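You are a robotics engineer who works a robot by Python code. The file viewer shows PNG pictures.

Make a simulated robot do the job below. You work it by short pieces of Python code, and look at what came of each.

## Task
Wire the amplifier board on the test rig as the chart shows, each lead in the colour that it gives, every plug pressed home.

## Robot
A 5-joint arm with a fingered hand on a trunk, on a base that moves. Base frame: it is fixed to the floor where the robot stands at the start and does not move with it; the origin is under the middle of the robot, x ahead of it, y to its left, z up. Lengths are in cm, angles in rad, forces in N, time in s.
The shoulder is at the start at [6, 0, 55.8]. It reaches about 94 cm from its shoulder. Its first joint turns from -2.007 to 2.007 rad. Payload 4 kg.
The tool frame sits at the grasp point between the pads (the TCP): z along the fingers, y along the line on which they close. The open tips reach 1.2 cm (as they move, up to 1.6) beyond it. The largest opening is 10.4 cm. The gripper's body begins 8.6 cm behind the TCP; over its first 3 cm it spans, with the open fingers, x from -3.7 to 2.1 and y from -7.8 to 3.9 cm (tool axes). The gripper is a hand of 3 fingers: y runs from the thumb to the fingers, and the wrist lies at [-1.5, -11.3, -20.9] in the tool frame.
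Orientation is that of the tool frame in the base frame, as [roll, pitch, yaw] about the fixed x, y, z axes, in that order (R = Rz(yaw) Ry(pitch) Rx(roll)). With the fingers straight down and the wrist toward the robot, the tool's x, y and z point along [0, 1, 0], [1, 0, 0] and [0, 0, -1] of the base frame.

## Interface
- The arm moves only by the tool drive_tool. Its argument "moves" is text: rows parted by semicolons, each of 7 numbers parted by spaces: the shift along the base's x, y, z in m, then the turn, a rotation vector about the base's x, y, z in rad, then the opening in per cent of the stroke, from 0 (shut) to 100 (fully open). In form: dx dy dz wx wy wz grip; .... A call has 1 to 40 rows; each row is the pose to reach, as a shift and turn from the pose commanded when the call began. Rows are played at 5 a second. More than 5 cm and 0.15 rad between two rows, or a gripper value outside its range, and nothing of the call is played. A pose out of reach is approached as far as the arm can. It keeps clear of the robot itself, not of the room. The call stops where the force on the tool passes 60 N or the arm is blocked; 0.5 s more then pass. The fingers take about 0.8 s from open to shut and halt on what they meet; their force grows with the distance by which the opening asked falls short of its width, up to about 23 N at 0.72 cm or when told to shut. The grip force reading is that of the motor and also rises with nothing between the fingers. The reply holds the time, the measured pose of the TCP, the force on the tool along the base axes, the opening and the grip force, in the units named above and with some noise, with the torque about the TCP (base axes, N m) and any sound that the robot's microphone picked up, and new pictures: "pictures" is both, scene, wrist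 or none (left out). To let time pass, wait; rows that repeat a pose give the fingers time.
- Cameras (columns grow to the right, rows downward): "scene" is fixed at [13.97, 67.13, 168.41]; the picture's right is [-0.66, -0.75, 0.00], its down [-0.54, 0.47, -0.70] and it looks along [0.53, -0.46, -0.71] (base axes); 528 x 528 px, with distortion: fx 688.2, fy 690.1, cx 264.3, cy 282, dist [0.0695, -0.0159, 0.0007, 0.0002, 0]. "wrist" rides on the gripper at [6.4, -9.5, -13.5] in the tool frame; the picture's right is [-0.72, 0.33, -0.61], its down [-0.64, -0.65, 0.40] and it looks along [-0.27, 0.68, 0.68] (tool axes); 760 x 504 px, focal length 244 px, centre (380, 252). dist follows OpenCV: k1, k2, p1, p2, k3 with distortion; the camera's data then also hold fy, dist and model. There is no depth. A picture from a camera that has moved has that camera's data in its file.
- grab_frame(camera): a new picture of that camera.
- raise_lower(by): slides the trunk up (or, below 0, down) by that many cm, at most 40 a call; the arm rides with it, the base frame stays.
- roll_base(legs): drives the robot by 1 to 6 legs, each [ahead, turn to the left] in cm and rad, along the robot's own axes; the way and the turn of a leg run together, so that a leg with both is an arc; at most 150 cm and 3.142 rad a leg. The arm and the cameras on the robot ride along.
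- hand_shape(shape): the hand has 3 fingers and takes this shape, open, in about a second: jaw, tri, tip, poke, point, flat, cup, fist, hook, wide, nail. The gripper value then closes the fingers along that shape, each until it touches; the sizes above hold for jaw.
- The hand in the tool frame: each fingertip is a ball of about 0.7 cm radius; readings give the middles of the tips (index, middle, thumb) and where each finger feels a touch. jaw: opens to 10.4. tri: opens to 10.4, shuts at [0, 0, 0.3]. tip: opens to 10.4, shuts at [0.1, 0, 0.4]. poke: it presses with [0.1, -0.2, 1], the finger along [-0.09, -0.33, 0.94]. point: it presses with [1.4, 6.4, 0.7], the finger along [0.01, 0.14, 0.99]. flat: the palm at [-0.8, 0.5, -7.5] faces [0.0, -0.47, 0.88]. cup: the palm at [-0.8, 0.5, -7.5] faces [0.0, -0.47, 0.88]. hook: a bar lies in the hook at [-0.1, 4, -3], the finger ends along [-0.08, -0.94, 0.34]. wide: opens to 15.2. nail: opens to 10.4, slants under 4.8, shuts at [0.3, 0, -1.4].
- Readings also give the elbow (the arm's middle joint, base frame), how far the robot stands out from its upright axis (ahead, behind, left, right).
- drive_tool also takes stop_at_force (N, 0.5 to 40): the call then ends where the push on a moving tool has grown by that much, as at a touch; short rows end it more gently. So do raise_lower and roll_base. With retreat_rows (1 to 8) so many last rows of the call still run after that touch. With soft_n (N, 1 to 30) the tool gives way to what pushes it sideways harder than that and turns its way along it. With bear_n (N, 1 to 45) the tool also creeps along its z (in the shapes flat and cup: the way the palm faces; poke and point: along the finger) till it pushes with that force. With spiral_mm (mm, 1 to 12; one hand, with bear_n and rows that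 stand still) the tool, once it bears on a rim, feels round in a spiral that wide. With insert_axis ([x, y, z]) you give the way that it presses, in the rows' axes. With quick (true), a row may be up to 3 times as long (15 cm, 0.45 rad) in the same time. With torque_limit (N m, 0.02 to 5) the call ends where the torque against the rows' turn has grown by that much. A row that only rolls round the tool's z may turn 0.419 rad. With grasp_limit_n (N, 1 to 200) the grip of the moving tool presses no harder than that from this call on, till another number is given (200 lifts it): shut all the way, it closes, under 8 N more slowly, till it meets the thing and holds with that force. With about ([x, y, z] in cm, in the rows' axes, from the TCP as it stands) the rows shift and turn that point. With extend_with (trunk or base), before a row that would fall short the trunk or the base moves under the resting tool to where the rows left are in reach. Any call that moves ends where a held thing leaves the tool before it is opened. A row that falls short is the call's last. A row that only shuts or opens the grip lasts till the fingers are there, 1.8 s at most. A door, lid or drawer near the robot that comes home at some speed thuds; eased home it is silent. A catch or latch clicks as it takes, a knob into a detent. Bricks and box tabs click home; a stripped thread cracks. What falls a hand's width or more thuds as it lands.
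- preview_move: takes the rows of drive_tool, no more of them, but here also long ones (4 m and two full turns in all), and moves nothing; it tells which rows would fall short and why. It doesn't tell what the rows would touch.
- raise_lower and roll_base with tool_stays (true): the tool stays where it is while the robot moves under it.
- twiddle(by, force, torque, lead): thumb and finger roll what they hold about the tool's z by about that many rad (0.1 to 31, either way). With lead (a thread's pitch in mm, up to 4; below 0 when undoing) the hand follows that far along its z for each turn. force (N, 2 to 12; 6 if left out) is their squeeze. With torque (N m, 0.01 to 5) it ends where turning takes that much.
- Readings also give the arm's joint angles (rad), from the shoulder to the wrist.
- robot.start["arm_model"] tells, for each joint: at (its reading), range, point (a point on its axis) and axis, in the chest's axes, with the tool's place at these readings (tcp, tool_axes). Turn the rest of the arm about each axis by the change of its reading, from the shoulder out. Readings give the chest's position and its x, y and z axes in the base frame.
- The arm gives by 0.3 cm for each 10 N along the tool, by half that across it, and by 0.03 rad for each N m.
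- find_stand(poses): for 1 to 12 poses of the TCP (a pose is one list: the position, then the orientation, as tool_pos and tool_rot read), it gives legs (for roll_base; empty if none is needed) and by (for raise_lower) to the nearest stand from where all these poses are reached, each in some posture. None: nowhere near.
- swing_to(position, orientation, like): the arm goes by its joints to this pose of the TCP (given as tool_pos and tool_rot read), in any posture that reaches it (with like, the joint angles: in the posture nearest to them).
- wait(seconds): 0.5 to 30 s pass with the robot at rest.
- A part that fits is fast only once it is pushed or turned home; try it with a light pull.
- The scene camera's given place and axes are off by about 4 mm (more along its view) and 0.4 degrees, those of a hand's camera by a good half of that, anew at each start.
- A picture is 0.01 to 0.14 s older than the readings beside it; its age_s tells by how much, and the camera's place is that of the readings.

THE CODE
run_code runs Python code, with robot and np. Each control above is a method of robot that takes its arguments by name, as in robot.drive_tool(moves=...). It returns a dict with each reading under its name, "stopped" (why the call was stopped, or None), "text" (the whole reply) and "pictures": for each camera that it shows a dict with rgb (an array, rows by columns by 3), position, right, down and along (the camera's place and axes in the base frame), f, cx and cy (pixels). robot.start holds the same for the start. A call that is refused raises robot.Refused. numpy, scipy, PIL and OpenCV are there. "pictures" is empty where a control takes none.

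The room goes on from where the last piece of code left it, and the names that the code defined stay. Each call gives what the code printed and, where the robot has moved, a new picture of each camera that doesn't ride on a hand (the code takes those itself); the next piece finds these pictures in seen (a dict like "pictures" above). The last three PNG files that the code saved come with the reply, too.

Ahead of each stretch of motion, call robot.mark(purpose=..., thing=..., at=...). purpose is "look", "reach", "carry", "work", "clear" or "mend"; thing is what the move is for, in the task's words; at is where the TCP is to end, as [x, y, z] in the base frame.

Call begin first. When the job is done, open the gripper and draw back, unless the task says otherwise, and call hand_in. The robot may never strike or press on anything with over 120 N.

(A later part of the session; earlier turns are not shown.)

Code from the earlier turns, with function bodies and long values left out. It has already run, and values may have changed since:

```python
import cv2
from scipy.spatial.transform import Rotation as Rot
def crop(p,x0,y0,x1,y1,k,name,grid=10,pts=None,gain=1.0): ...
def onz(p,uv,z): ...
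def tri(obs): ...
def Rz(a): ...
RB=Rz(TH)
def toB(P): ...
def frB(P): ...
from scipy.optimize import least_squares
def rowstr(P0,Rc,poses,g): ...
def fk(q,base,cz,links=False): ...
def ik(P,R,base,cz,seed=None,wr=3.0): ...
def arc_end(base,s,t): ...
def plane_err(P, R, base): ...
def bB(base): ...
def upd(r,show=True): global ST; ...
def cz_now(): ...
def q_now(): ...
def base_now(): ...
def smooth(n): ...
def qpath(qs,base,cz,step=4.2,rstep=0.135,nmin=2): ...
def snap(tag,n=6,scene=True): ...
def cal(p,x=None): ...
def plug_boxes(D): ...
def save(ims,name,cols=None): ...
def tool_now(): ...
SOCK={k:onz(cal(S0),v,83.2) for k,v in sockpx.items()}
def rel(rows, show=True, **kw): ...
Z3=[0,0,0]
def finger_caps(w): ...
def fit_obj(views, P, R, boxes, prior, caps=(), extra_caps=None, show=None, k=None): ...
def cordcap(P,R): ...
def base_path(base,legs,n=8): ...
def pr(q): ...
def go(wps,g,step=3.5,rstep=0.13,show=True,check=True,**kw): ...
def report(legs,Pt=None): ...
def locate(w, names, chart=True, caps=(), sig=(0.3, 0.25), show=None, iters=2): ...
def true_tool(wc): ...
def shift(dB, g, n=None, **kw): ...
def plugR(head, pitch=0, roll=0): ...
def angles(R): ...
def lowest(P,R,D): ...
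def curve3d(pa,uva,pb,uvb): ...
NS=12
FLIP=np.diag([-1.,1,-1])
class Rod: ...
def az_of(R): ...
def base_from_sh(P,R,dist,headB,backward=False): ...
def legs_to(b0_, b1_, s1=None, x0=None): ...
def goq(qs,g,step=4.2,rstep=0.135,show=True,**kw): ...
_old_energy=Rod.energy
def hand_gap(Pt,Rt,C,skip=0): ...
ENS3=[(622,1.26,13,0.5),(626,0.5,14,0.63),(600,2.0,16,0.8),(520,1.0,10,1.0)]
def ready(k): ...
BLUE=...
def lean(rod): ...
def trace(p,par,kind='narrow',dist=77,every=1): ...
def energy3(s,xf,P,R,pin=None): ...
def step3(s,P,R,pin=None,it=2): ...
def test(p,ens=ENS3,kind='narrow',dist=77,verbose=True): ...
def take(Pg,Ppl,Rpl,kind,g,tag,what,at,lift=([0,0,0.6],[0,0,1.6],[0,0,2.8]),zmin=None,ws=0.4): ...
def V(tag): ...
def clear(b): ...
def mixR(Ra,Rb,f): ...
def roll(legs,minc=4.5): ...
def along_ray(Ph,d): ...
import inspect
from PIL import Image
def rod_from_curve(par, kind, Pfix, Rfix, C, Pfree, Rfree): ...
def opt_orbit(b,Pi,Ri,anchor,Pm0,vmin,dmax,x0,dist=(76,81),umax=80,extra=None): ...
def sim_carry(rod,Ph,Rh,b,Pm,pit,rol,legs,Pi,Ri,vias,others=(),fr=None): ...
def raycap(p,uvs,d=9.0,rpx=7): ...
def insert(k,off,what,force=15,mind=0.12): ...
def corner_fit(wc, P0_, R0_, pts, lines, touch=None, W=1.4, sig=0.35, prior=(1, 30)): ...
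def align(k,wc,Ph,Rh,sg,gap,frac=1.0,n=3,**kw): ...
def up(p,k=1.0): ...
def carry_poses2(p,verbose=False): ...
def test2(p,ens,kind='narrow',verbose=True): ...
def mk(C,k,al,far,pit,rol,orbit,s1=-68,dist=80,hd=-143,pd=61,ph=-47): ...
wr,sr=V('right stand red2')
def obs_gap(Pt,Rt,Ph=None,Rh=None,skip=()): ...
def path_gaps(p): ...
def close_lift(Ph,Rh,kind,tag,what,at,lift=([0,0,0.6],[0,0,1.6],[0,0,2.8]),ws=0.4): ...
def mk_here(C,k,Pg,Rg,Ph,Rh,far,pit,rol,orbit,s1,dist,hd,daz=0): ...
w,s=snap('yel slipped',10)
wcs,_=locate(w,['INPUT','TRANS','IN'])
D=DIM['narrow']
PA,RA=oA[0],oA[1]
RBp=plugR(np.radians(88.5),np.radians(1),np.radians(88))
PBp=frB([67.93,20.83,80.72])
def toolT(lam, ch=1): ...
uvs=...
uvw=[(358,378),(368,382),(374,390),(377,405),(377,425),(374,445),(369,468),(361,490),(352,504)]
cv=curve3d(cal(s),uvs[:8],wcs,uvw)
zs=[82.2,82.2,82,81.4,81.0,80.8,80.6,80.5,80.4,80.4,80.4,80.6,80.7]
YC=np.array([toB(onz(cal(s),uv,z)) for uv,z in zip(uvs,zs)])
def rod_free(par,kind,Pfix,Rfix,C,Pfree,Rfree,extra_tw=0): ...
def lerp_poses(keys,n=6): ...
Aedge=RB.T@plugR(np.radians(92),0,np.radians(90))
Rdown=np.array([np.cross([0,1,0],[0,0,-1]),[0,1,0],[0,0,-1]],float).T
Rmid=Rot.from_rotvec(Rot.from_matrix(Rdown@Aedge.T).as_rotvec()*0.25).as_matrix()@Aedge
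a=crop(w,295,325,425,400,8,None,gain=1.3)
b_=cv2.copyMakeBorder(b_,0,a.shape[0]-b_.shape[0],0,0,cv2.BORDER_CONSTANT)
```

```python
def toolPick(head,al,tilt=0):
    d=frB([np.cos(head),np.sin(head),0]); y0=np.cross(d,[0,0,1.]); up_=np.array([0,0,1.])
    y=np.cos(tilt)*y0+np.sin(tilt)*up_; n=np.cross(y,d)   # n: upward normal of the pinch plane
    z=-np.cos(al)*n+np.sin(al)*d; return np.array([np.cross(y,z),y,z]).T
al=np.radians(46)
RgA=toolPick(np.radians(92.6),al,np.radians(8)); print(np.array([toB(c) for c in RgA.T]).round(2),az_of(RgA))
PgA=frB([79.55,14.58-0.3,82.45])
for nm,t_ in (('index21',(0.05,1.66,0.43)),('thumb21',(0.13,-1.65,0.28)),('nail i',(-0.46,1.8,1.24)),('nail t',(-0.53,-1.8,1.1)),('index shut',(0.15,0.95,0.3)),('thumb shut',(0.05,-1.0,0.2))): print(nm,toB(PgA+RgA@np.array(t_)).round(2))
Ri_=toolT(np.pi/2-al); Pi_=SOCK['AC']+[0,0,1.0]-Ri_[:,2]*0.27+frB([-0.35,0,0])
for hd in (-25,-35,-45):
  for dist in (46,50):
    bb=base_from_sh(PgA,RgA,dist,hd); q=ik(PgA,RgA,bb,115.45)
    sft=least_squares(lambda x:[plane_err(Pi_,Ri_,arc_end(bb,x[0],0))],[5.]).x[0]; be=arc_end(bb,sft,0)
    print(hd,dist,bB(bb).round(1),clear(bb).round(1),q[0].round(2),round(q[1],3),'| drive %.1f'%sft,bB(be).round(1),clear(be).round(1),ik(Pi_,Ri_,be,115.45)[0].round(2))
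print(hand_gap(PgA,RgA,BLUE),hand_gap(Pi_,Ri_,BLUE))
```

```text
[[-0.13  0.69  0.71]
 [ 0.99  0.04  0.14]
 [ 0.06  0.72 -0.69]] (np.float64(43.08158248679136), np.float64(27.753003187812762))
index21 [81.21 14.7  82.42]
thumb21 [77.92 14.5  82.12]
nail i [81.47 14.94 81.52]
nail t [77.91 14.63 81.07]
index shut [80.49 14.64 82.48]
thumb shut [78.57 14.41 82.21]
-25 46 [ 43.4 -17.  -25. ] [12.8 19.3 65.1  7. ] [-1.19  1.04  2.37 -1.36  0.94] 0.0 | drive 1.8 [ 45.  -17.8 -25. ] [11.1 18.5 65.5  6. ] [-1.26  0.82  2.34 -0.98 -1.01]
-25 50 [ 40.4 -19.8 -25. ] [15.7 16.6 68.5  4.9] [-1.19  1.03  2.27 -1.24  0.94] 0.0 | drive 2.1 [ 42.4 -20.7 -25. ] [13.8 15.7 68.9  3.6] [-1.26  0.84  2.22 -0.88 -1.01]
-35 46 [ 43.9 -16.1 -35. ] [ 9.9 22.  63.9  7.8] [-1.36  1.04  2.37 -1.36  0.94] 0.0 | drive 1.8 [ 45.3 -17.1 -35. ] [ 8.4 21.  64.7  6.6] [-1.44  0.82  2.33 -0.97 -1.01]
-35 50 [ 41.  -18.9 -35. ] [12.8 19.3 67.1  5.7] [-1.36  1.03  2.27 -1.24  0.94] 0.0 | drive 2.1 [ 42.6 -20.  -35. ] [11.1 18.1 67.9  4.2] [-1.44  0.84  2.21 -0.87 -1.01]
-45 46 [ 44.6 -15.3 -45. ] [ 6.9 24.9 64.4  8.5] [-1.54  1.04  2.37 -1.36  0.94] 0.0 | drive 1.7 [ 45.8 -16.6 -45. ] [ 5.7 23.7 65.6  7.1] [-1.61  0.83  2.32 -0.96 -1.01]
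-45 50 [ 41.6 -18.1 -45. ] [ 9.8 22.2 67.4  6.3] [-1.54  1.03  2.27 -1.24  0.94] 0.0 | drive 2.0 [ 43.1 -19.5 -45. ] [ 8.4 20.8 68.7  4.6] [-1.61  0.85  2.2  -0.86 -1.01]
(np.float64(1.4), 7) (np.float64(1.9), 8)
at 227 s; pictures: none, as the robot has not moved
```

```python
cz=cz_now()
bb=base_from_sh(Pi_,Ri_,47.5,-33); print(bB(bb),clear(bb),ik(PgA,RgA,bb,cz),ik(Pi_,Ri_,bb,cz))
qh=ik(PgA+frB([-3,2,14]),RgA,bb,cz)[0]; print(qh,toB(fk(qh,bb,cz)[0]))
for s1 in (20,35,50,60):
    legs=legs_to(base_now(),bb,s1,[0.5,60,1.3]); bp=base_path(base_now(),legs)
    print(np.round(legs,3).tolist(),np.min([clear(x) for x in bp],0),[toB(fk(qh,x,cz)[0])[:2].round(1).tolist() for x in bp[::2]],min(hand_gap(*fk(qh,x,cz),BLUE)[0] for x in bp))
ps=qpath([q_now(),qh],base_now(),cz,4.2,0.135); print(len(ps),[toB(p_[0]).round(1).tolist() for p_ in ps[::2]]); gs=[obs_gap(*p_) for p_ in ps]; print({k:round(min(g[k] for g in gs),1) for k in gs[0]})
print(robot.preview_move(moves=rowstr(*tool_now(),ps,21))['text'])
def rpy(R): return Rot.from_matrix(R).as_euler('xyz').tolist()
print(robot.find_stand(poses=[list(map(float,PgA))+rpy(RgA),list(map(float,Pi_))+rpy(Ri_)])['text'])
```

```text
[ 46.908 -15.468 -33.   ] [ 7.322 22.329 62.657  8.121] (array([-1.363,  1.065,  2.439, -1.448,  0.952]), np.float64(5.745222867915036e-05), array([0.495, 0.702, 1.568])) (array([-1.402,  0.818,  2.403, -1.038, -1.013]), np.float64(6.220680096196486e-08), array([0.001, 0.001, 0.002]))
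[-1.446  0.29   2.566 -0.481  0.959] [76.551 16.281 96.45 ]
[[20.0, 0.704], [82.833, 1.254]] [ 6.266 22.329  4.076  8.121] [[48.5, 33.4], [51.3, 34.0], [53.9, 35.1], [56.3, 36.6], [58.4, 38.6], [60.1, 31.1], [63.9, 24.5], [69.6, 19.4], [76.6, 16.3]] 11.1
[[35.0, 0.972], [69.497, 0.986]] [ 6.266 22.329  4.076  8.121] [[48.5, 33.4], [50.9, 33.2], [53.4, 33.5], [55.7, 34.4], [57.7, 35.8], [60.4, 29.3], [64.6, 23.7], [70.1, 19.2], [76.6, 16.3]] 11.1
[[50.0, 1.236], [56.133, 0.723]] [ 6.266 22.329  4.076  8.121] [[48.5, 33.4], [50.6, 32.3], [53.0, 31.8], [55.4, 32.0], [57.6, 33.0], [61.1, 27.6], [65.6, 22.9], [70.8, 19.1], [76.6, 16.3]] 11.1
[[60.0, 1.409], [47.221, 0.549]] [ 6.266 22.329  4.076  8.121] [[48.5, 33.4], [50.4, 31.6], [52.8, 30.6], [55.5, 30.4], [58.0, 31.2], [61.8, 26.5], [66.3, 22.5], [71.2, 19.0], [76.6, 16.3]] 11.1
17 [[83.1, 20.7, 89.3], [80.2, 20.3, 89.9], [75.9, 20.4, 90.8], [70.8, 21.2, 91.9], [65.1, 23.0, 93.1], [59.6, 25.5, 94.2], [54.7, 28.5, 95.2], [50.9, 31.4, 96.0], [48.5, 33.4, 96.4]]
{'printer': 13.6, 'label': 13.7, 'trafo': 6.6, 'spare': 16.3, 'caps': 6.6, 'sink': 10.3, 'inputb': 5.5}
would fall short: row 17 (row 17: joint 3 at its end (1 is at the shoulder); short by 0.5 cm and 0.017 rad; the last pose is in reach with the trunk moved by 5.0 cm; with extend_with the robot looks for a place from which the rows are in reach)
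fingertips at the last pose, as now bent (base frame): [[42.4, 40.9, 96.1], [38.6, 41.5, 100.0], [42.2, 41.7, 96.2]]
legs: None
by: None
at 227 s; pictures: scene
```

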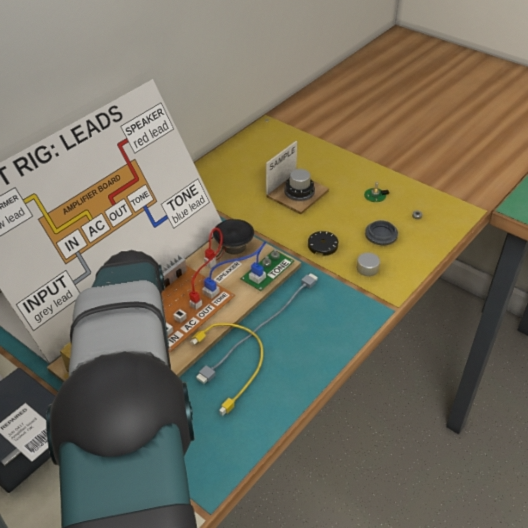

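```python
bb=base_from_sh(Pi_,Rz(np.radians(-0.5))@Ri_,50.3,-33); print(bB(bb),clear(bb),ik(PgA,RgA,bb,cz),ik(Pi_,Ri_,bb,cz))
qh=ik(PgA+frB([-0.5,2,11]),RgA,bb,cz)[0]; print(qh,toB(fk(qh,bb,cz)[0]))
legs=legs_to(base_now(),bb,45,[1.1,60,0.8]); bp=base_path(base_now(),legs)
print(np.round(legs,3).tolist(),np.min([clear(x) for x in bp],0),min(hand_gap(*fk(qh,x,cz),BLUE)[0] for x in bp))
ps=qpath([q_now(),qh],base_now(),cz,4.2,0.135); gs=[obs_gap(*p_) for p_ in ps]+[obs_gap(*fk(qh,x,cz)) for x in bp]; print({k:round(min(g[k] for g in gs),1) for k in gs[0]})
assert qh[2]<2.53 and clear(bb).min()>5.5 and min(min(g.values()) for g in gs)>3
robot.mark(purpose='mend',thing='fallen plug of the yellow lead',at=[float(x) for x in PgA])
r=goq([qh],[0,10,21,21],show=False)
assert r is not None
report(legs); roll(legs,minc=3.9)
w,s=snap('right stand yelA',8)
Image.fromarray(up(w,2)).save('a.png')
print(toB(tool_now()[0]), ik(PgA,RgA,base_now(),cz_now()), ik(Pi_,Ri_,base_now(),cz_now()))
```

```text
[ 44.713 -17.224 -33.   ] [ 9.517 20.572 64.721  6.595] (array([-1.356,  1.044,  2.372, -1.36 ,  0.949]), np.float64(4.352681070240107e-05), array([0.403, 0.563, 1.265])) (array([-1.394,  0.824,  2.321, -0.963, -1.019]), np.float64(1.0010506287191303e-05), array([-0.133, -0.201, -0.309]))
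[-1.394  0.633  2.52  -1.097  0.967] [79.05 16.28 93.45]
[[45.0, 1.086], [62.139, 0.872]] [ 6.266 20.572  4.076  6.595] 5.2
{'printer': 13.1, 'label': 13.3, 'trafo': 6.6, 'spare': 13.4, 'caps': 6.2, 'sink': 10.0, 'inputb': 4.6}
rows 18 min z 87.1785325173121 stopped None off target (bench) [-0.077  0.054 -0.025]
legs [[45.0, 1.086], [62.139, 0.872]] end [ 44.665 -17.206 -33.02 ] min clear [ 6.283 20.594  4.087  6.619]
tool path [[48.2, 28.5], [51.2, 27.4], [54.4, 27.1], [57.6, 27.6], [60.5, 29.1], [63.9, 24.4], [68.3, 20.6], [73.4, 17.8], [79.0, 16.2]]
None base [ 44.661 -17.14  -33.586] planned [ 44.665 -17.206 -33.02 ] 2.36 None []
[79.372 16.092 93.422] (array([-1.365,  1.044,  2.371, -1.36 ,  0.948]), np.float64(4.069402436572303e-05), array([0.378, 0.526, 1.183])) (array([-1.402,  0.826,  2.32 , -0.962, -1.02 ]), np.float64(1.2038819511042696e-05), array([-0.161, -0.242, -0.372]))
at 237 s; pictures: scene, a.png
```

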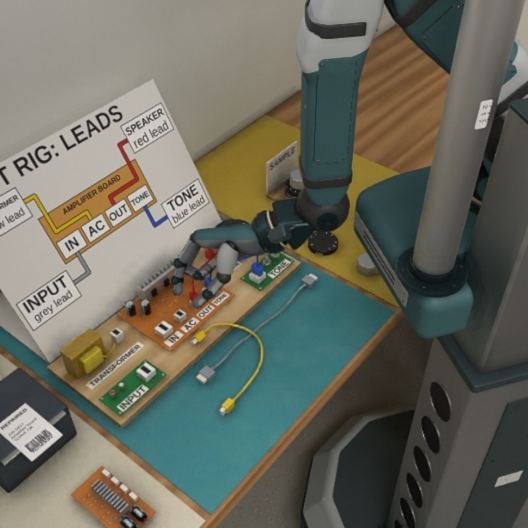

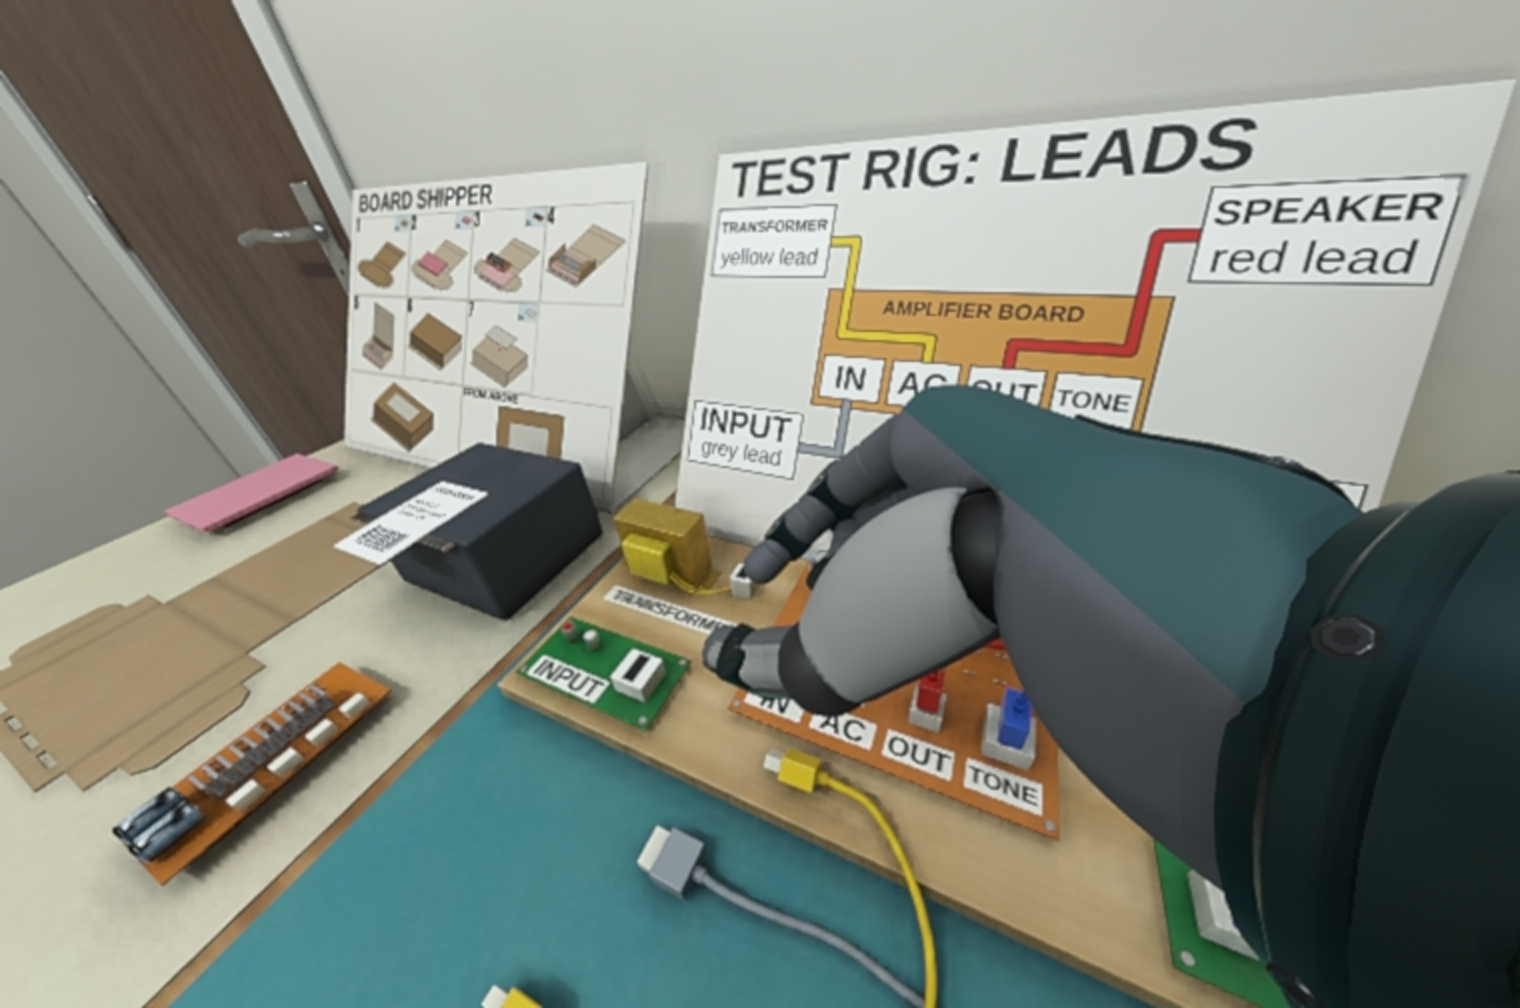

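```python
wcA,_=locate(w,['INPUT'])
o=fit_obj([(wcA,1),(cal(s),1)],PA,RA,plug_boxes(D),(.2,.2,.2,5,5,10),extra_caps=cordcap,k=450,show='b.png'); print(toB(o[0]),angles(o[1]),lowest(o[0],o[1],D),o[4])
PA2,RA2=o[0],o[1]
PgA=frB([toB(PA2)[0]-0.22,toB(PA2)[1]-0.3,82.45])
qg=ik(PgA+[0,0,1.9],RgA,base_now(),cz_now())[0]
robot.mark(purpose='reach',thing='fallen plug of the yellow lead',at=[float(x) for x in PgA])
go([(PgA+[0,0,1.9],)+pr(qg)],21,show=False)
w,s=snap('pre yelA',8)
wcA,_=locate(w,['INPUT'])
o=fit_obj([(wcA,1),(cal(s),0.7)],PA2,RA2,plug_boxes(D),(.1,.1,.1,3,3,5),caps=finger_caps(w),extra_caps=cordcap,k=600,show='a.png'); print(toB(o[0]),angles(o[1]),o[4])
print('true tool',toB(true_tool(wcA)[0]),'target',toB(PgA),ST['fingertips'],ST['width'])
```

```text
view shift (bench) [ 0.155  0.01  -0.001] turn [ 0.082 -0.049 -0.031] res {'s_INPUT': [0.0, -0.1], 'c_RIG': [-0.0, 0.0], 'c_spk': [-0.0, -0.0], 'c_yl': [0.0, 0.0], 'c_red': [-0.0, -0.0], 'c_amp': [0.1, -0.0], 'c_IN': [-0.0, 0.0], 'c_inp': [-0.1, 0.1]}
[79.816 14.572 82.071] [92.95  -1.303 45.469] 81.20293500730281 [8.1, 11.9]
rows 3 stopped None off target (bench) [ 0.022  0.083 -0.077] [-0.301  0.068  0.042]
view shift (bench) [0.112 0.022 0.078] turn [ 0.051  0.025 -0.068] res {'s_INPUT': [0.2, -0.3], 'c_yl': [-0.1, 0.1], 'c_amp': [-0.0, 0.0], 'c_IN': [-0.1, -0.1], 'c_AC': [-0.1, -0.0], 'c_OUT': [-0.0, 0.0], 'c_TO': [0.0, 0.0], 'c_inp': [-0.2, 0.0], 'c_tone': [0.0, 0.1], 'c_grey': [-0.0, 0.0], 'c_blue': [0.2, 0.0]}
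[79.778 14.663 82.216] [93.45   0.224 45.6  ] [5.2, 11.4]
true tool [79.715 14.383 84.341] target [79.596 14.272 82.45 ] [[0.1, 1.73, 0.31], [-0.91, -0.3, -4.72], [0.03, -1.91, 0.29]] 2.36
at 238 s; pictures: scene, b.png, a.png
```

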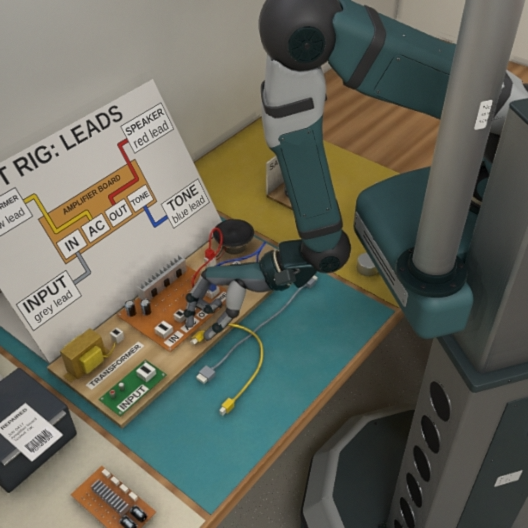

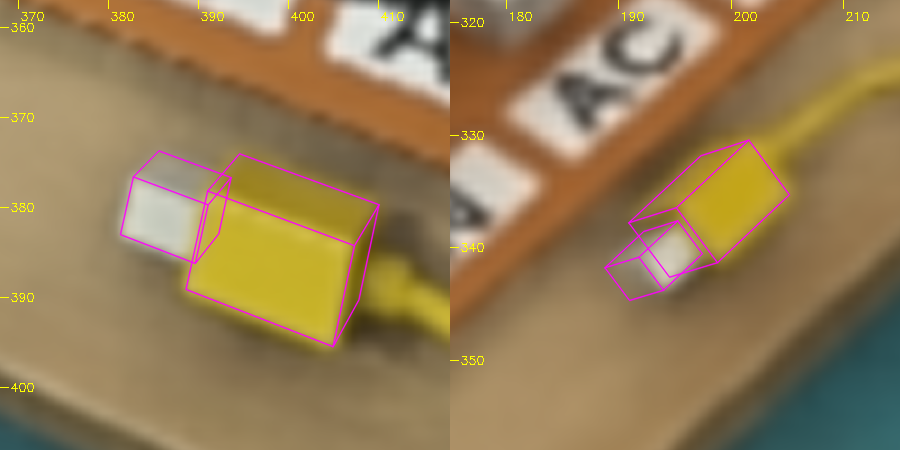

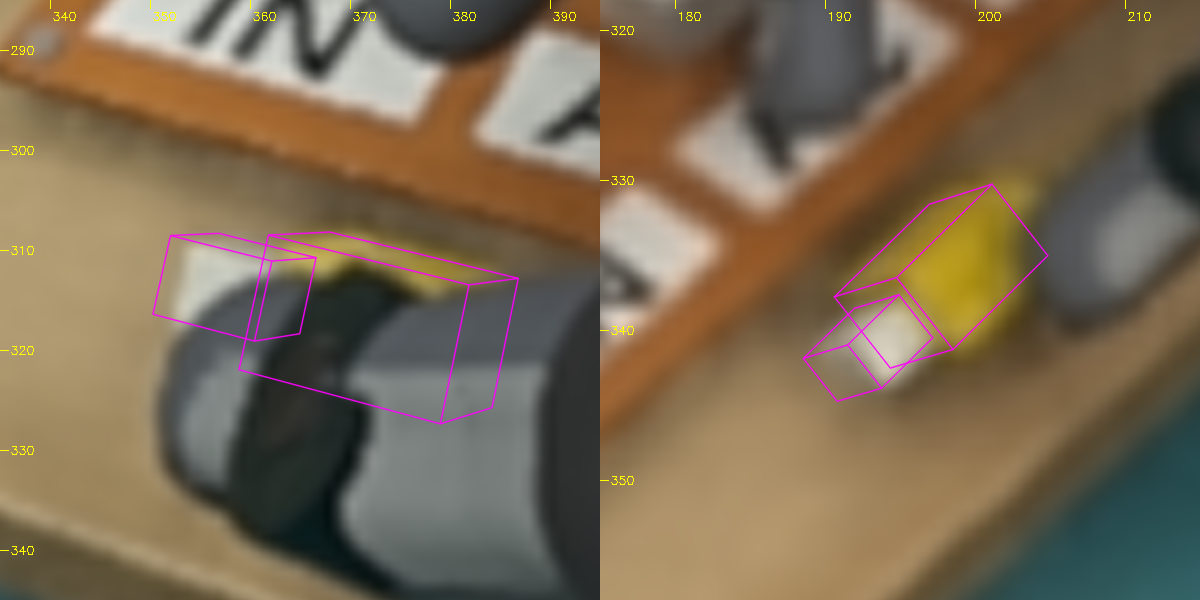

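```python
Pt=toB(true_tool(wcA)[0]); tgt=np.array([79.5,14.27,82.53]); d=tgt-Pt; print(d)
shift([[d[0],d[1],d[2]*0.45],d+[0,0,0.45],d+[0,0,0.2],d,d],21,stop_at_force=2.5,show=False); print(ST['stopped'],toB(tool_now()[0]),ST.get('touch'),ST['force'])
w,s=snap('at yelA',10)
wcA,_=locate(w,['INPUT'])
o=fit_obj([(wcA,1),(cal(s),0.5)],PA2,RA2,plug_boxes(D),(.1,.1,.1,3,3,8),caps=finger_caps(w),extra_caps=cordcap,k=600,show='a.png'); print(toB(o[0]),angles(o[1]),o[4])
Pt_,Rt_=true_tool(wcA); print('true tool',toB(Pt_),[toB(Pt_+Rt_@np.array(t)).round(2) for t in ST['fingertips']])
_=crop(w,330,265,410,335,12,'b.png',gain=1.3)
```

```text
[-0.215 -0.113 -1.811]
None [79.414 14.104 82.482] None [0.0, -0.9, -0.6]
view shift (bench) [0.039 0.059 0.106] turn [0.096 0.025 0.035] res {'s_INPUT': [0.1, -0.1], 'c_yl': [-0.0, 0.1], 'c_amp': [0.0, -0.0], 'c_IN': [-0.1, -0.0], 'c_AC': [-0.1, -0.0], 'c_OUT': [-0.0, 0.0], 'c_TO': [-0.0, 0.0], 'c_inp': [-0.1, -0.0], 'c_grey': [0.0, -0.0], 'c_blue': [0.2, 0.0]}
[79.779 14.523 82.138] [92.063 -1.24  43.458] [7.6, 11.5]
true tool [79.43  14.16  82.568] [array([81.14, 14.57, 82.65]), array([79.07, 10.09, 85.12]), array([77.55, 14.26, 82.15])]
at 240 s; pictures: scene, a.png, b.png
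```

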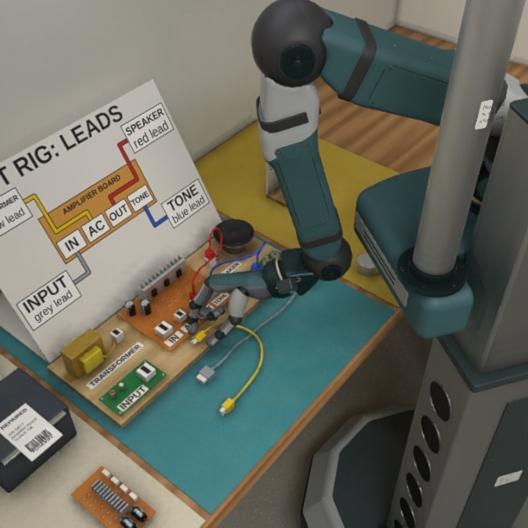

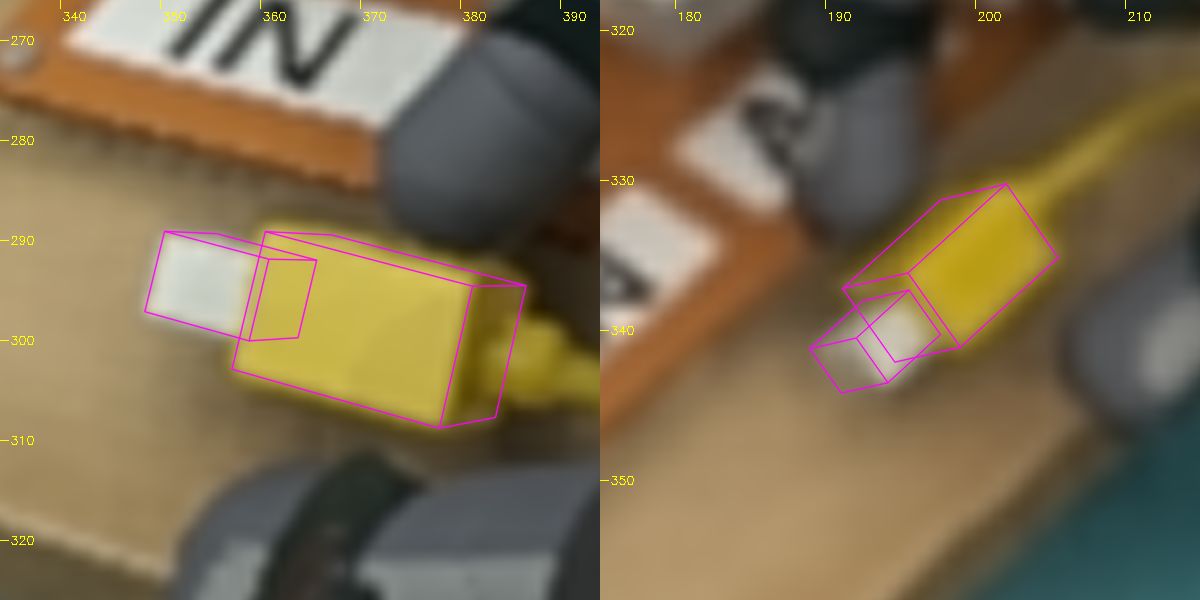

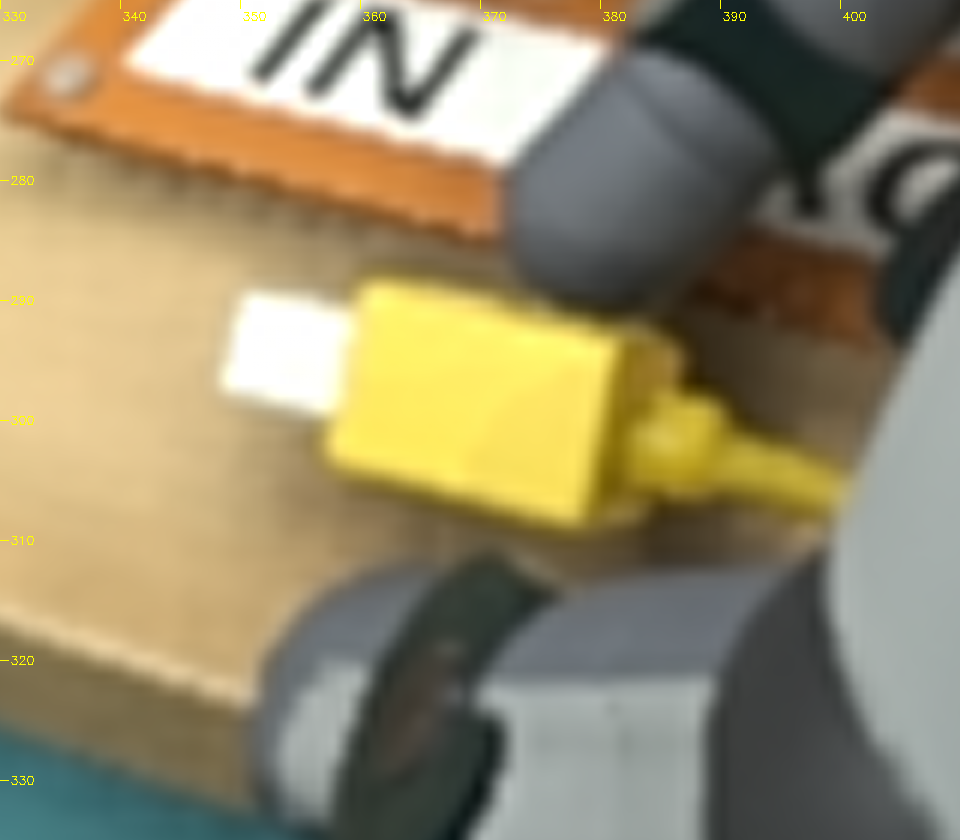

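```python
rows=[(frB([0.2,0.04,-0.03]),Z3,18),(frB([0.4,0.08,-0.08]),Z3,14),(frB([0.55,0.1,-0.13]),Z3,10),(frB([0.55,0.1,-0.13]),Z3,0),(frB([0.55,0.1,-0.13]),Z3,0)]
r=rel(rows,show=False,grasp_limit_n=8); print(r['stopped'],toB(tool_now()[0]),r['width'],r['gripper_force'],r.get('touch'),r['force'],r['fingertips'])
w,s=snap('shut yelA',10)
wcA,_=locate(w,['INPUT']); Pt_,Rt_=true_tool(wcA); res_=[]
for roll_ in (45,65,82):
    R0_=plugR(np.radians(92.5),0,np.radians(roll_))
    o=fit_obj([(wcA,1),(cal(s),0.5)],frB([79.95,14.55,82.08]),R0_,plug_boxes(D),(.15,.15,.15,4,4,10),caps=finger_caps(w),extra_caps=cordcap,k=600); print(roll_,toB(o[0]),angles(o[1]),o[4]); res_.append((o[4][0],o))
o=min(res_,key=lambda x:x[0])[1]; save(o[5],'a.png')
Ph7,Rh7=Rt_.T@(o[0]-Pt_),Rt_.T@o[1]; t=r.get('touch'); print([(Rh7.T@(np.array(x)-Ph7)).round(2) for x in (t[0],t[2])] if t and t[0] and t[2] else t)
_=crop(w,330,265,410,335,12,'b.png',gain=1.2)
```

```text
None [79.643 14.249 82.487] 1.85 7.7 [[-0.11, 0.46, 0.46], None, [-0.47, -1.9, 1.13]] [-7.3, -2.2, 0.1] [[0.19, 0.85, 0.2], [-0.92, -0.24, -5.74], [-0.01, -1.75, 0.28]]
view shift (bench) [0.046 0.016 0.023] turn [0.085 0.016 0.038] res {'s_INPUT': [0.1, -0.1], 'c_yl': [-0.0, 0.1], 'c_amp': [0.0, -0.0], 'c_IN': [-0.1, 0.0], 'c_AC': [-0.1, -0.1], 'c_OUT': [-0.0, 0.1], 'c_TO': [0.0, -0.0], 'c_inp': [-0.1, -0.0], 'c_grey': [0.0, -0.0], 'c_blue': [0.2, 0.1]}
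45 [79.477 14.475 82.086] [96.178  0.531 55.84 ] [6.3, 8.4]
65 [79.715 14.654 81.992] [ 95.656 -10.609  87.371] [11.6, 14.9]
82 [79.722 14.659 81.979] [ 95.675 -10.724  87.92 ] [11.6, 15.2]
[array([-0.33,  0.61, -0.  ]), array([ 0.09, -1.81,  0.34])]
at 241 s; pictures: scene, a.png, b.png
```

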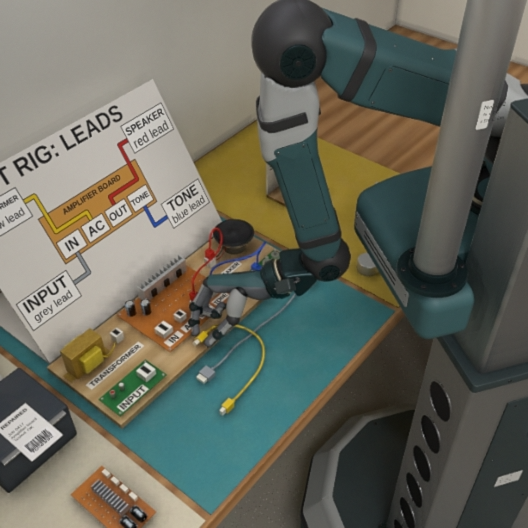

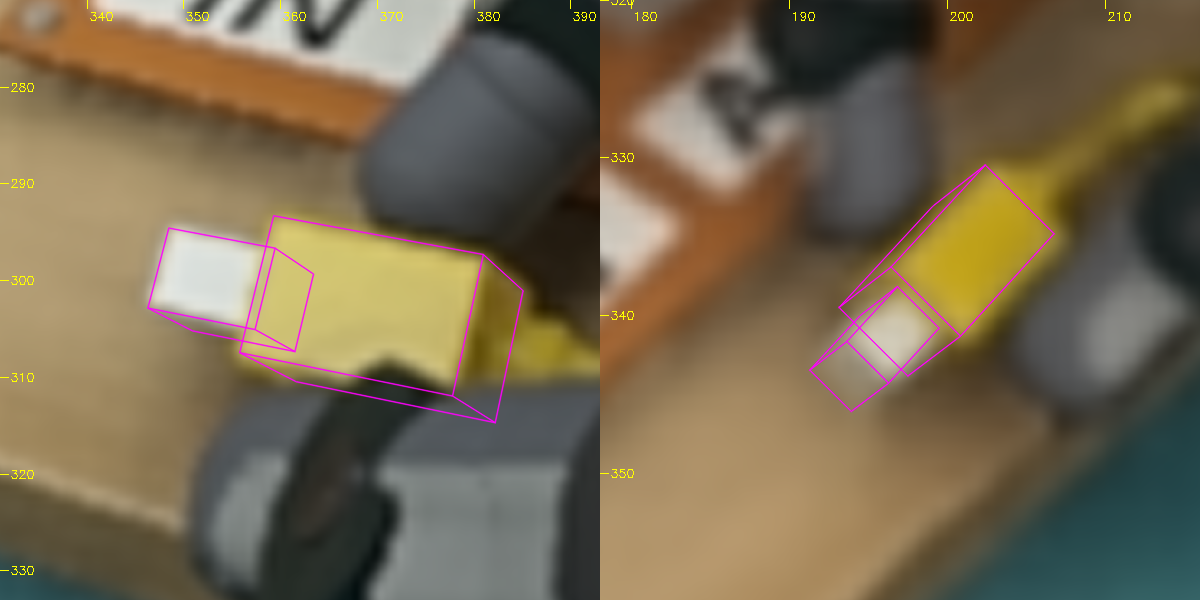

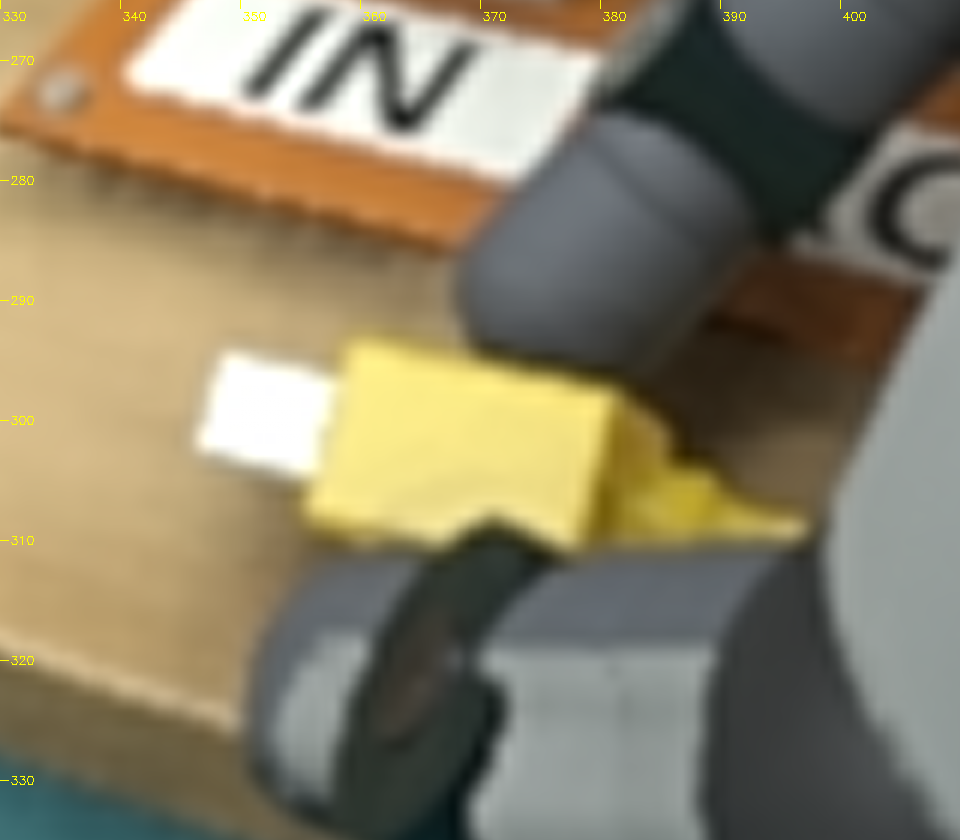

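```python
def reorient(Rnew,dB,g,n=3,**kw):
    Pr,Rr=tool_now(); b=base_now(); cz=cz_now()
    q1=ik(Pr,Rr,b,cz,seed=q_now())[0]; p1,R1=fk(q1,b,cz)
    q2,e,er=ik(Pr+frB(dB),Rnew,b,cz,seed=q_now()); p2,R2=fk(q2,b,cz); rv=Rot.from_matrix(R2@R1.T).as_rotvec(); print('turn',np.degrees(toB(rv)),'left',er)
    return rel([(frB(dB)*t,rv*t,g) for t in smooth(n)],show=False,**kw)
robot.mark(purpose='mend',thing='fallen plug of the yellow lead',at=[float(x) for x in frB([79.75,14.3,82.5])])
RgA=toolPick(np.radians(93),np.radians(45),np.radians(0))
r=reorient(RgA,[-0.25,0.04,0.1],19); print(r['stopped'],toB(tool_now()[0]),r['width'],r['gripper_force'],r.get('touch'),r['force'],r['fingertips'])
w,s=snap('at yelA2',10)
def fitA(w,s,P0_,rolls=(45,65,85),head=94):
    wc_,_=locate(w,['INPUT']); Pt_,Rt_=true_tool(wc_); res_=[]
    for roll_ in rolls:
        R0_=plugR(np.radians(head),0,np.radians(roll_))
        o=fit_obj([(wc_,1),(cal(s),0.5)],P0_,R0_,plug_boxes(D),(.15,.15,.15,4,4,10),caps=finger_caps(w),extra_caps=cordcap,k=600); print(roll_,toB(o[0]),angles(o[1]),o[4]); res_.append((o[4][0]+0.5*o[4][1],o))
    o=min(res_,key=lambda x:x[0])[1]; save(o[5],'a.png')
    print('true tool',toB(Pt_),[toB(Pt_+Rt_@np.array(t)).round(2) for t in ST['fingertips']],toB(Rt_[:,1]))
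    Ph,Rh=Rt_.T@(o[0]-Pt_),Rt_.T@o[1]; t=ST.get('touch'); print([(Rh.T@(np.array(x)-Ph)).round(2) for x in (t[0],t[2])] if t and t[0] and t[2] else t)
    return o[0],o[1],Ph,Rh
PA3,RA3,Ph7,Rh7=fitA(w,s,frB([79.55,14.5,82.08]))
_=crop(w,330,265,410,335,12,'b.png',gain=1.2)
```

```text
turn [-2.067  6.88  -1.826] left [-0.475 -0.657 -1.158]
None [79.657 14.162 82.495] 1.93 0.0 [[-0.52, 1.89, 0.88], None, None] [-1.0, 0.6, 1.7] [[-0.01, 1.63, 0.4], [-0.92, -0.41, -4.82], [-0.01, -1.75, 0.28]]
view shift (bench) [0.021 0.096 0.128] turn [-0.004  0.051 -0.021] res {'s_INPUT': [0.1, -0.1], 'c_IN': [-0.1, -0.0], 'c_AC': [-0.1, 0.0], 'c_OUT': [-0.0, 0.1], 'c_TO': [0.0, 0.0], 'c_inp': [-0.1, 0.0], 'c_tone': [-0.0, 0.0], 'c_grey': [0.1, -0.0], 'c_blue': [0.2, 0.0]}
45 [79.749 14.227 82.132] [89.018  0.721 45.44 ] [7.4, 9.1]
65 [79.75  14.228 82.131] [89.276  0.785 45.564] [7.3, 9.9]
85 [79.711 14.263 81.987] [88.911  0.199 58.862] [11.0, 10.9]
true tool [79.673 14.274 82.625] [array([81.3 , 14.6 , 82.35]), array([79.35, 10.21, 85.39]), array([77.92, 14.41, 82.4 ])] [1.    0.029 0.011]
[[-0.52, 1.89, 0.88], None, None]
at 243 s; pictures: scene, a.png, b.png
```

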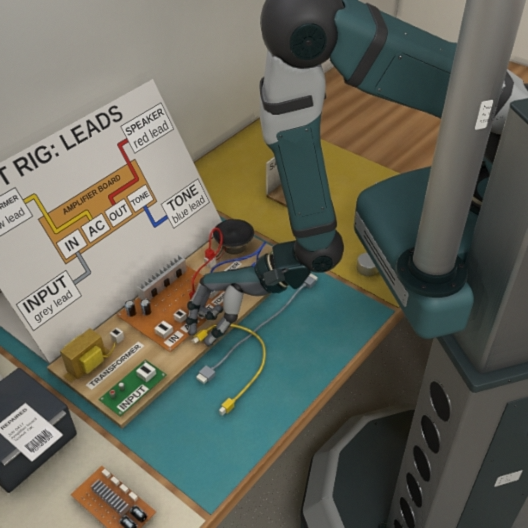

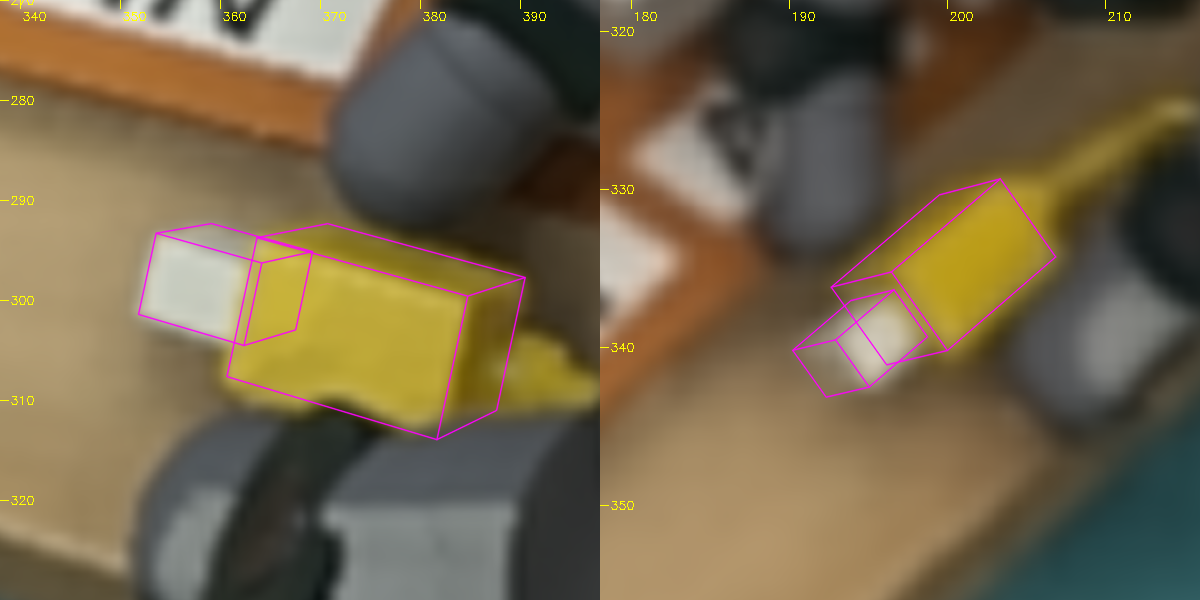

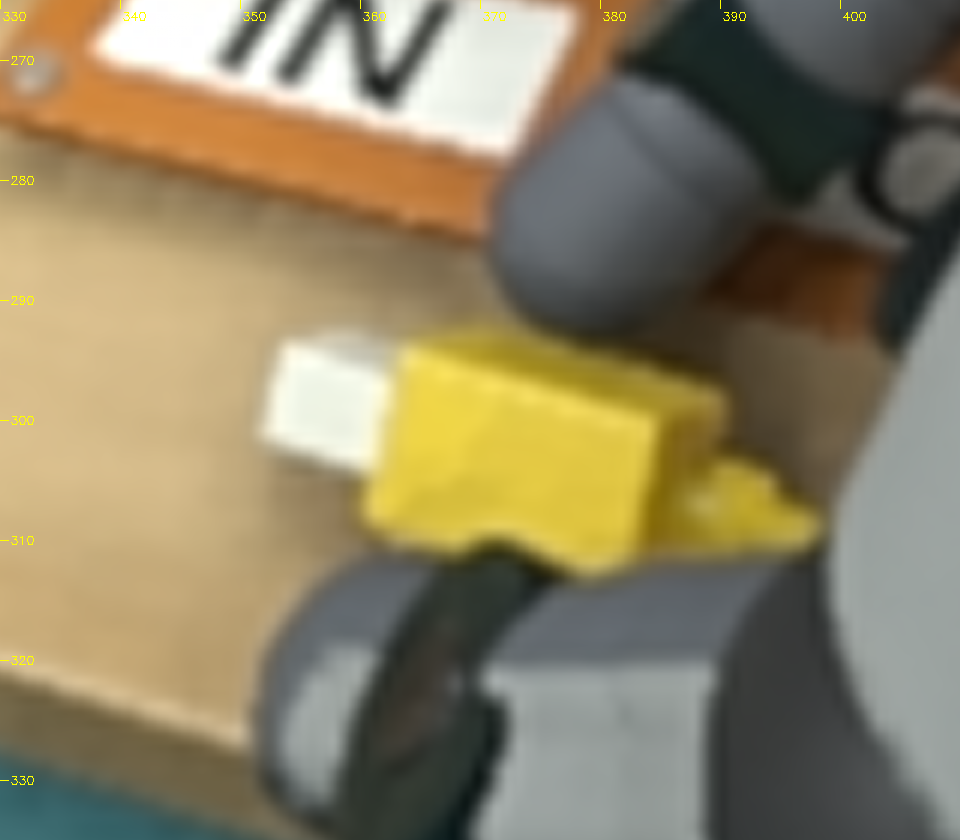

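```python
rows=[(frB([0.08,-0.15,0]),Z3,16),(frB([0.15,-0.25,-0.05]),Z3,13),(frB([0.18,-0.25,-0.12]),Z3,10),(frB([0.18,-0.25,-0.12]),Z3,0),(frB([0.18,-0.25,-0.12]),Z3,0)]
r=rel(rows,show=False,grasp_limit_n=8); print(r['stopped'],toB(tool_now()[0]),r['width'],r['gripper_force'],r.get('touch'),r['force'],r['fingertips'])
w,s=snap('shut yelA2',10)
PA3,RA3,Ph7,Rh7=fitA(w,s,frB([79.85,14.25,82.05]),head=90)
_=crop(w,330,265,410,335,12,'b.png',gain=1.2)
```

```text
None [79.788 14.06  82.385] 1.32 8.3 [[-0.07, 0.69, 0.51], None, [-0.03, -0.7, 0.28]] [1.4, -0.1, 3.0] [[0.11, 1.12, 0.25], [-0.95, -0.38, -5.62], [0.03, -1.29, 0.24]]
view shift (bench) [0.059 0.028 0.215] turn [-0.031 -0.062  0.058] res {'s_INPUT': [0.2, -0.2], 'c_IN': [-0.2, 0.0], 'c_AC': [-0.1, -0.0], 'c_OUT': [-0.0, 0.0], 'c_TO': [0.0, 0.0], 'c_inp': [-0.2, 0.0], 'c_tone': [0.0, 0.1], 'c_grey': [0.0, 0.0], 'c_blue': [0.2, 0.0]}
45 [79.928 14.137 82.163] [88.292  0.284 54.198] [6.8, 11.0]
65 [79.936 14.137 82.164] [89.55   1.233 57.282] [6.9, 10.9]
85 [79.898 14.114 82.211] [89.629  1.747 58.332] [6.8, 11.2]
true tool [79.862 14.07  82.604] [array([80.98, 14.35, 82.52]), array([79.56,  9.43, 85.93]), array([78.57, 14.23, 82.44])] [1.    0.026 0.012]
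[array([-0.33,  0.52,  0.28]), array([ 0.62, -0.5 ,  0.07])]
at 244 s; pictures: scene, a.png, b.png
```

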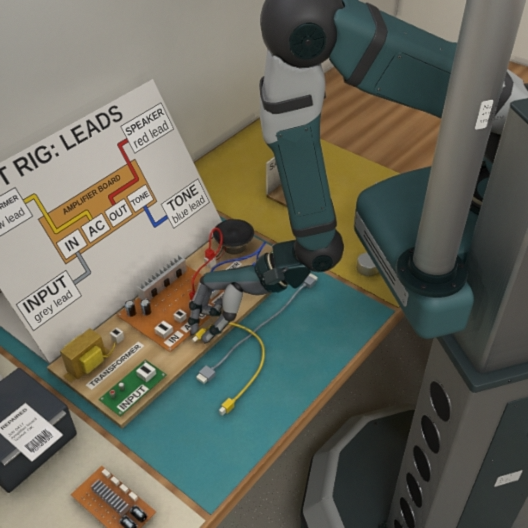

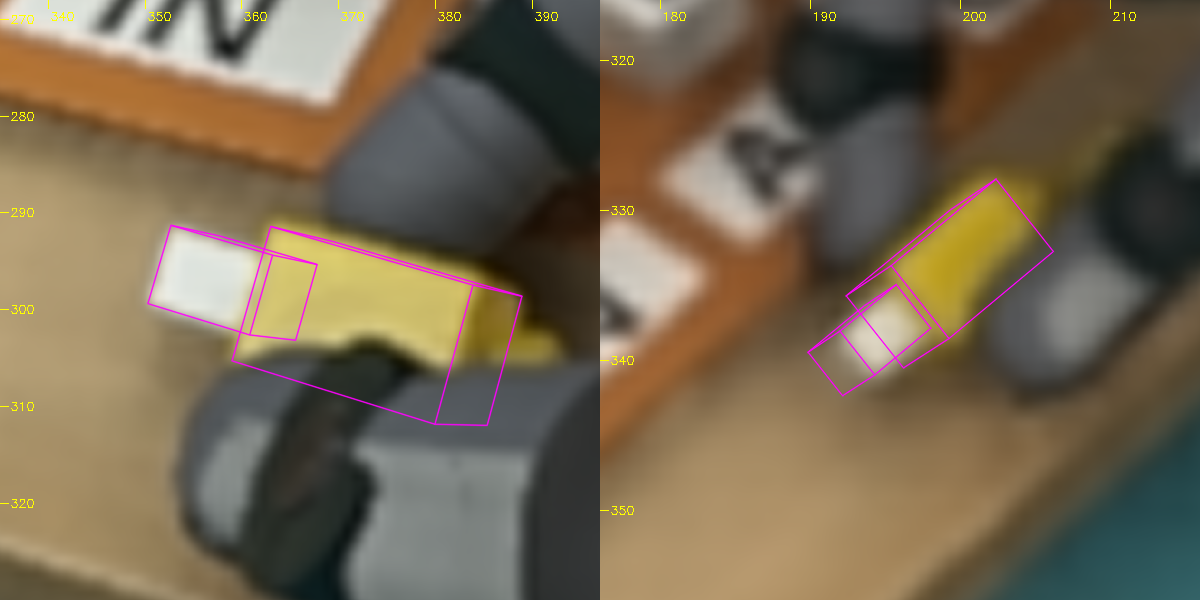

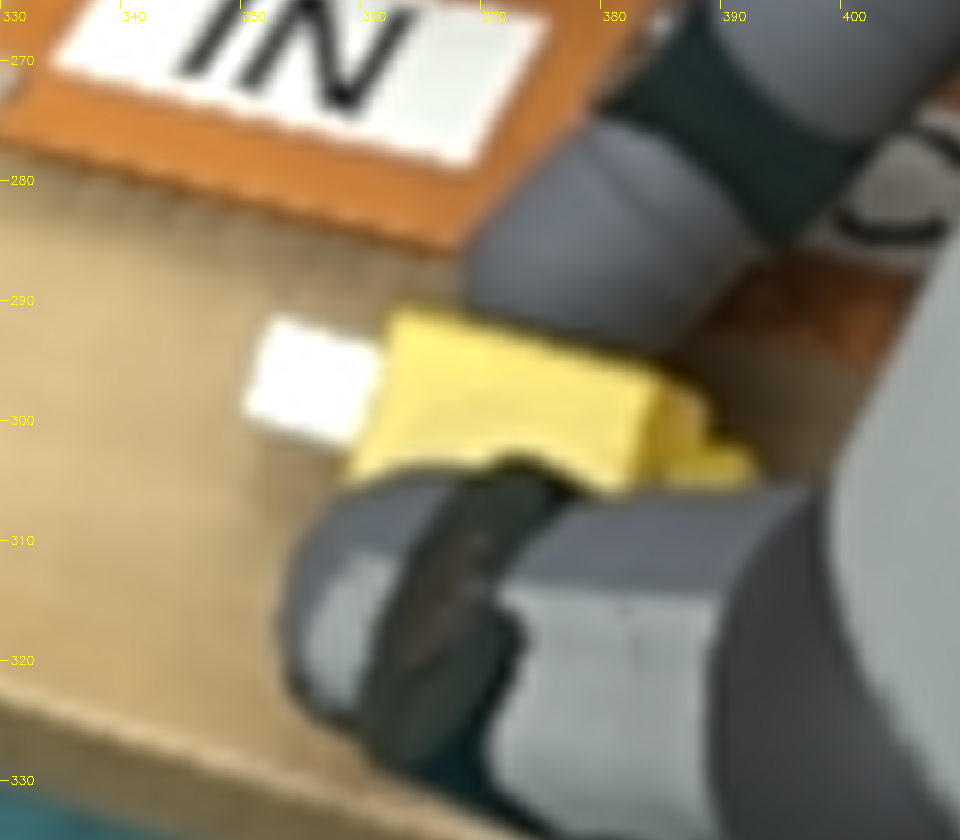

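```python
r=rel([(frB([0,0,0.05]),Z3,0)]+[(frB([0,0,0.1]),Z3,0)]*4,show=False,grasp_limit_n=200); print(r['stopped'],toB(tool_now()[0]),r['width'],r['gripper_force'],r.get('touch'),r['force'],r['fingertips'])
w,s=snap('shut yelA3',10)
PA3,RA3,Ph7,Rh7=fitA(w,s,frB([79.9,14.15,82.15]),head=90,rolls=(55,72,88))
_=crop(w,330,265,410,335,12,'b.png',gain=1.2)
```

```text
None [79.776 14.196 82.697] 1.12 22.8 [[0.0, 0.75, 0.37], None, [-0.02, -0.57, 0.16]] [0.6, 0.9, 3.5] [[0.23, 0.83, 0.31], [-0.88, -0.26, -5.74], [0.05, -0.96, 0.12]]
view shift (bench) [ 0.103 -0.039  0.   ] turn [ 0.026 -0.046  0.01 ] res {'s_INPUT': [0.2, -0.2], 'c_IN': [-0.2, 0.0], 'c_AC': [-0.1, -0.0], 'c_OUT': [-0.0, 0.1], 'c_TO': [0.0, 0.0], 'c_inp': [-0.2, 0.0], 'c_tone': [0.0, 0.0], 'c_grey': [0.0, 0.0], 'c_blue': [0.2, 0.0]}
55 [80.212 14.226 82.083] [95.858 -2.08  52.094] [9.9, 10.3]
72 [80.058 14.144 82.195] [97.176  1.05  67.742] [6.9, 11.5]
88 [80.012 14.12  82.232] [96.643  1.527 69.751] [7.2, 11.7]
true tool [79.879 14.142 82.691] [array([80.7 , 14.55, 82.64]), array([79.69,  9.47, 86.15]), array([78.92, 14.24, 82.63])] [1.    0.026 0.013]
[array([0.  , 0.65, 0.2 ]), array([ 0.61, -0.54,  0.17])]
at 245 s; pictures: scene, a.png, b.png
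```

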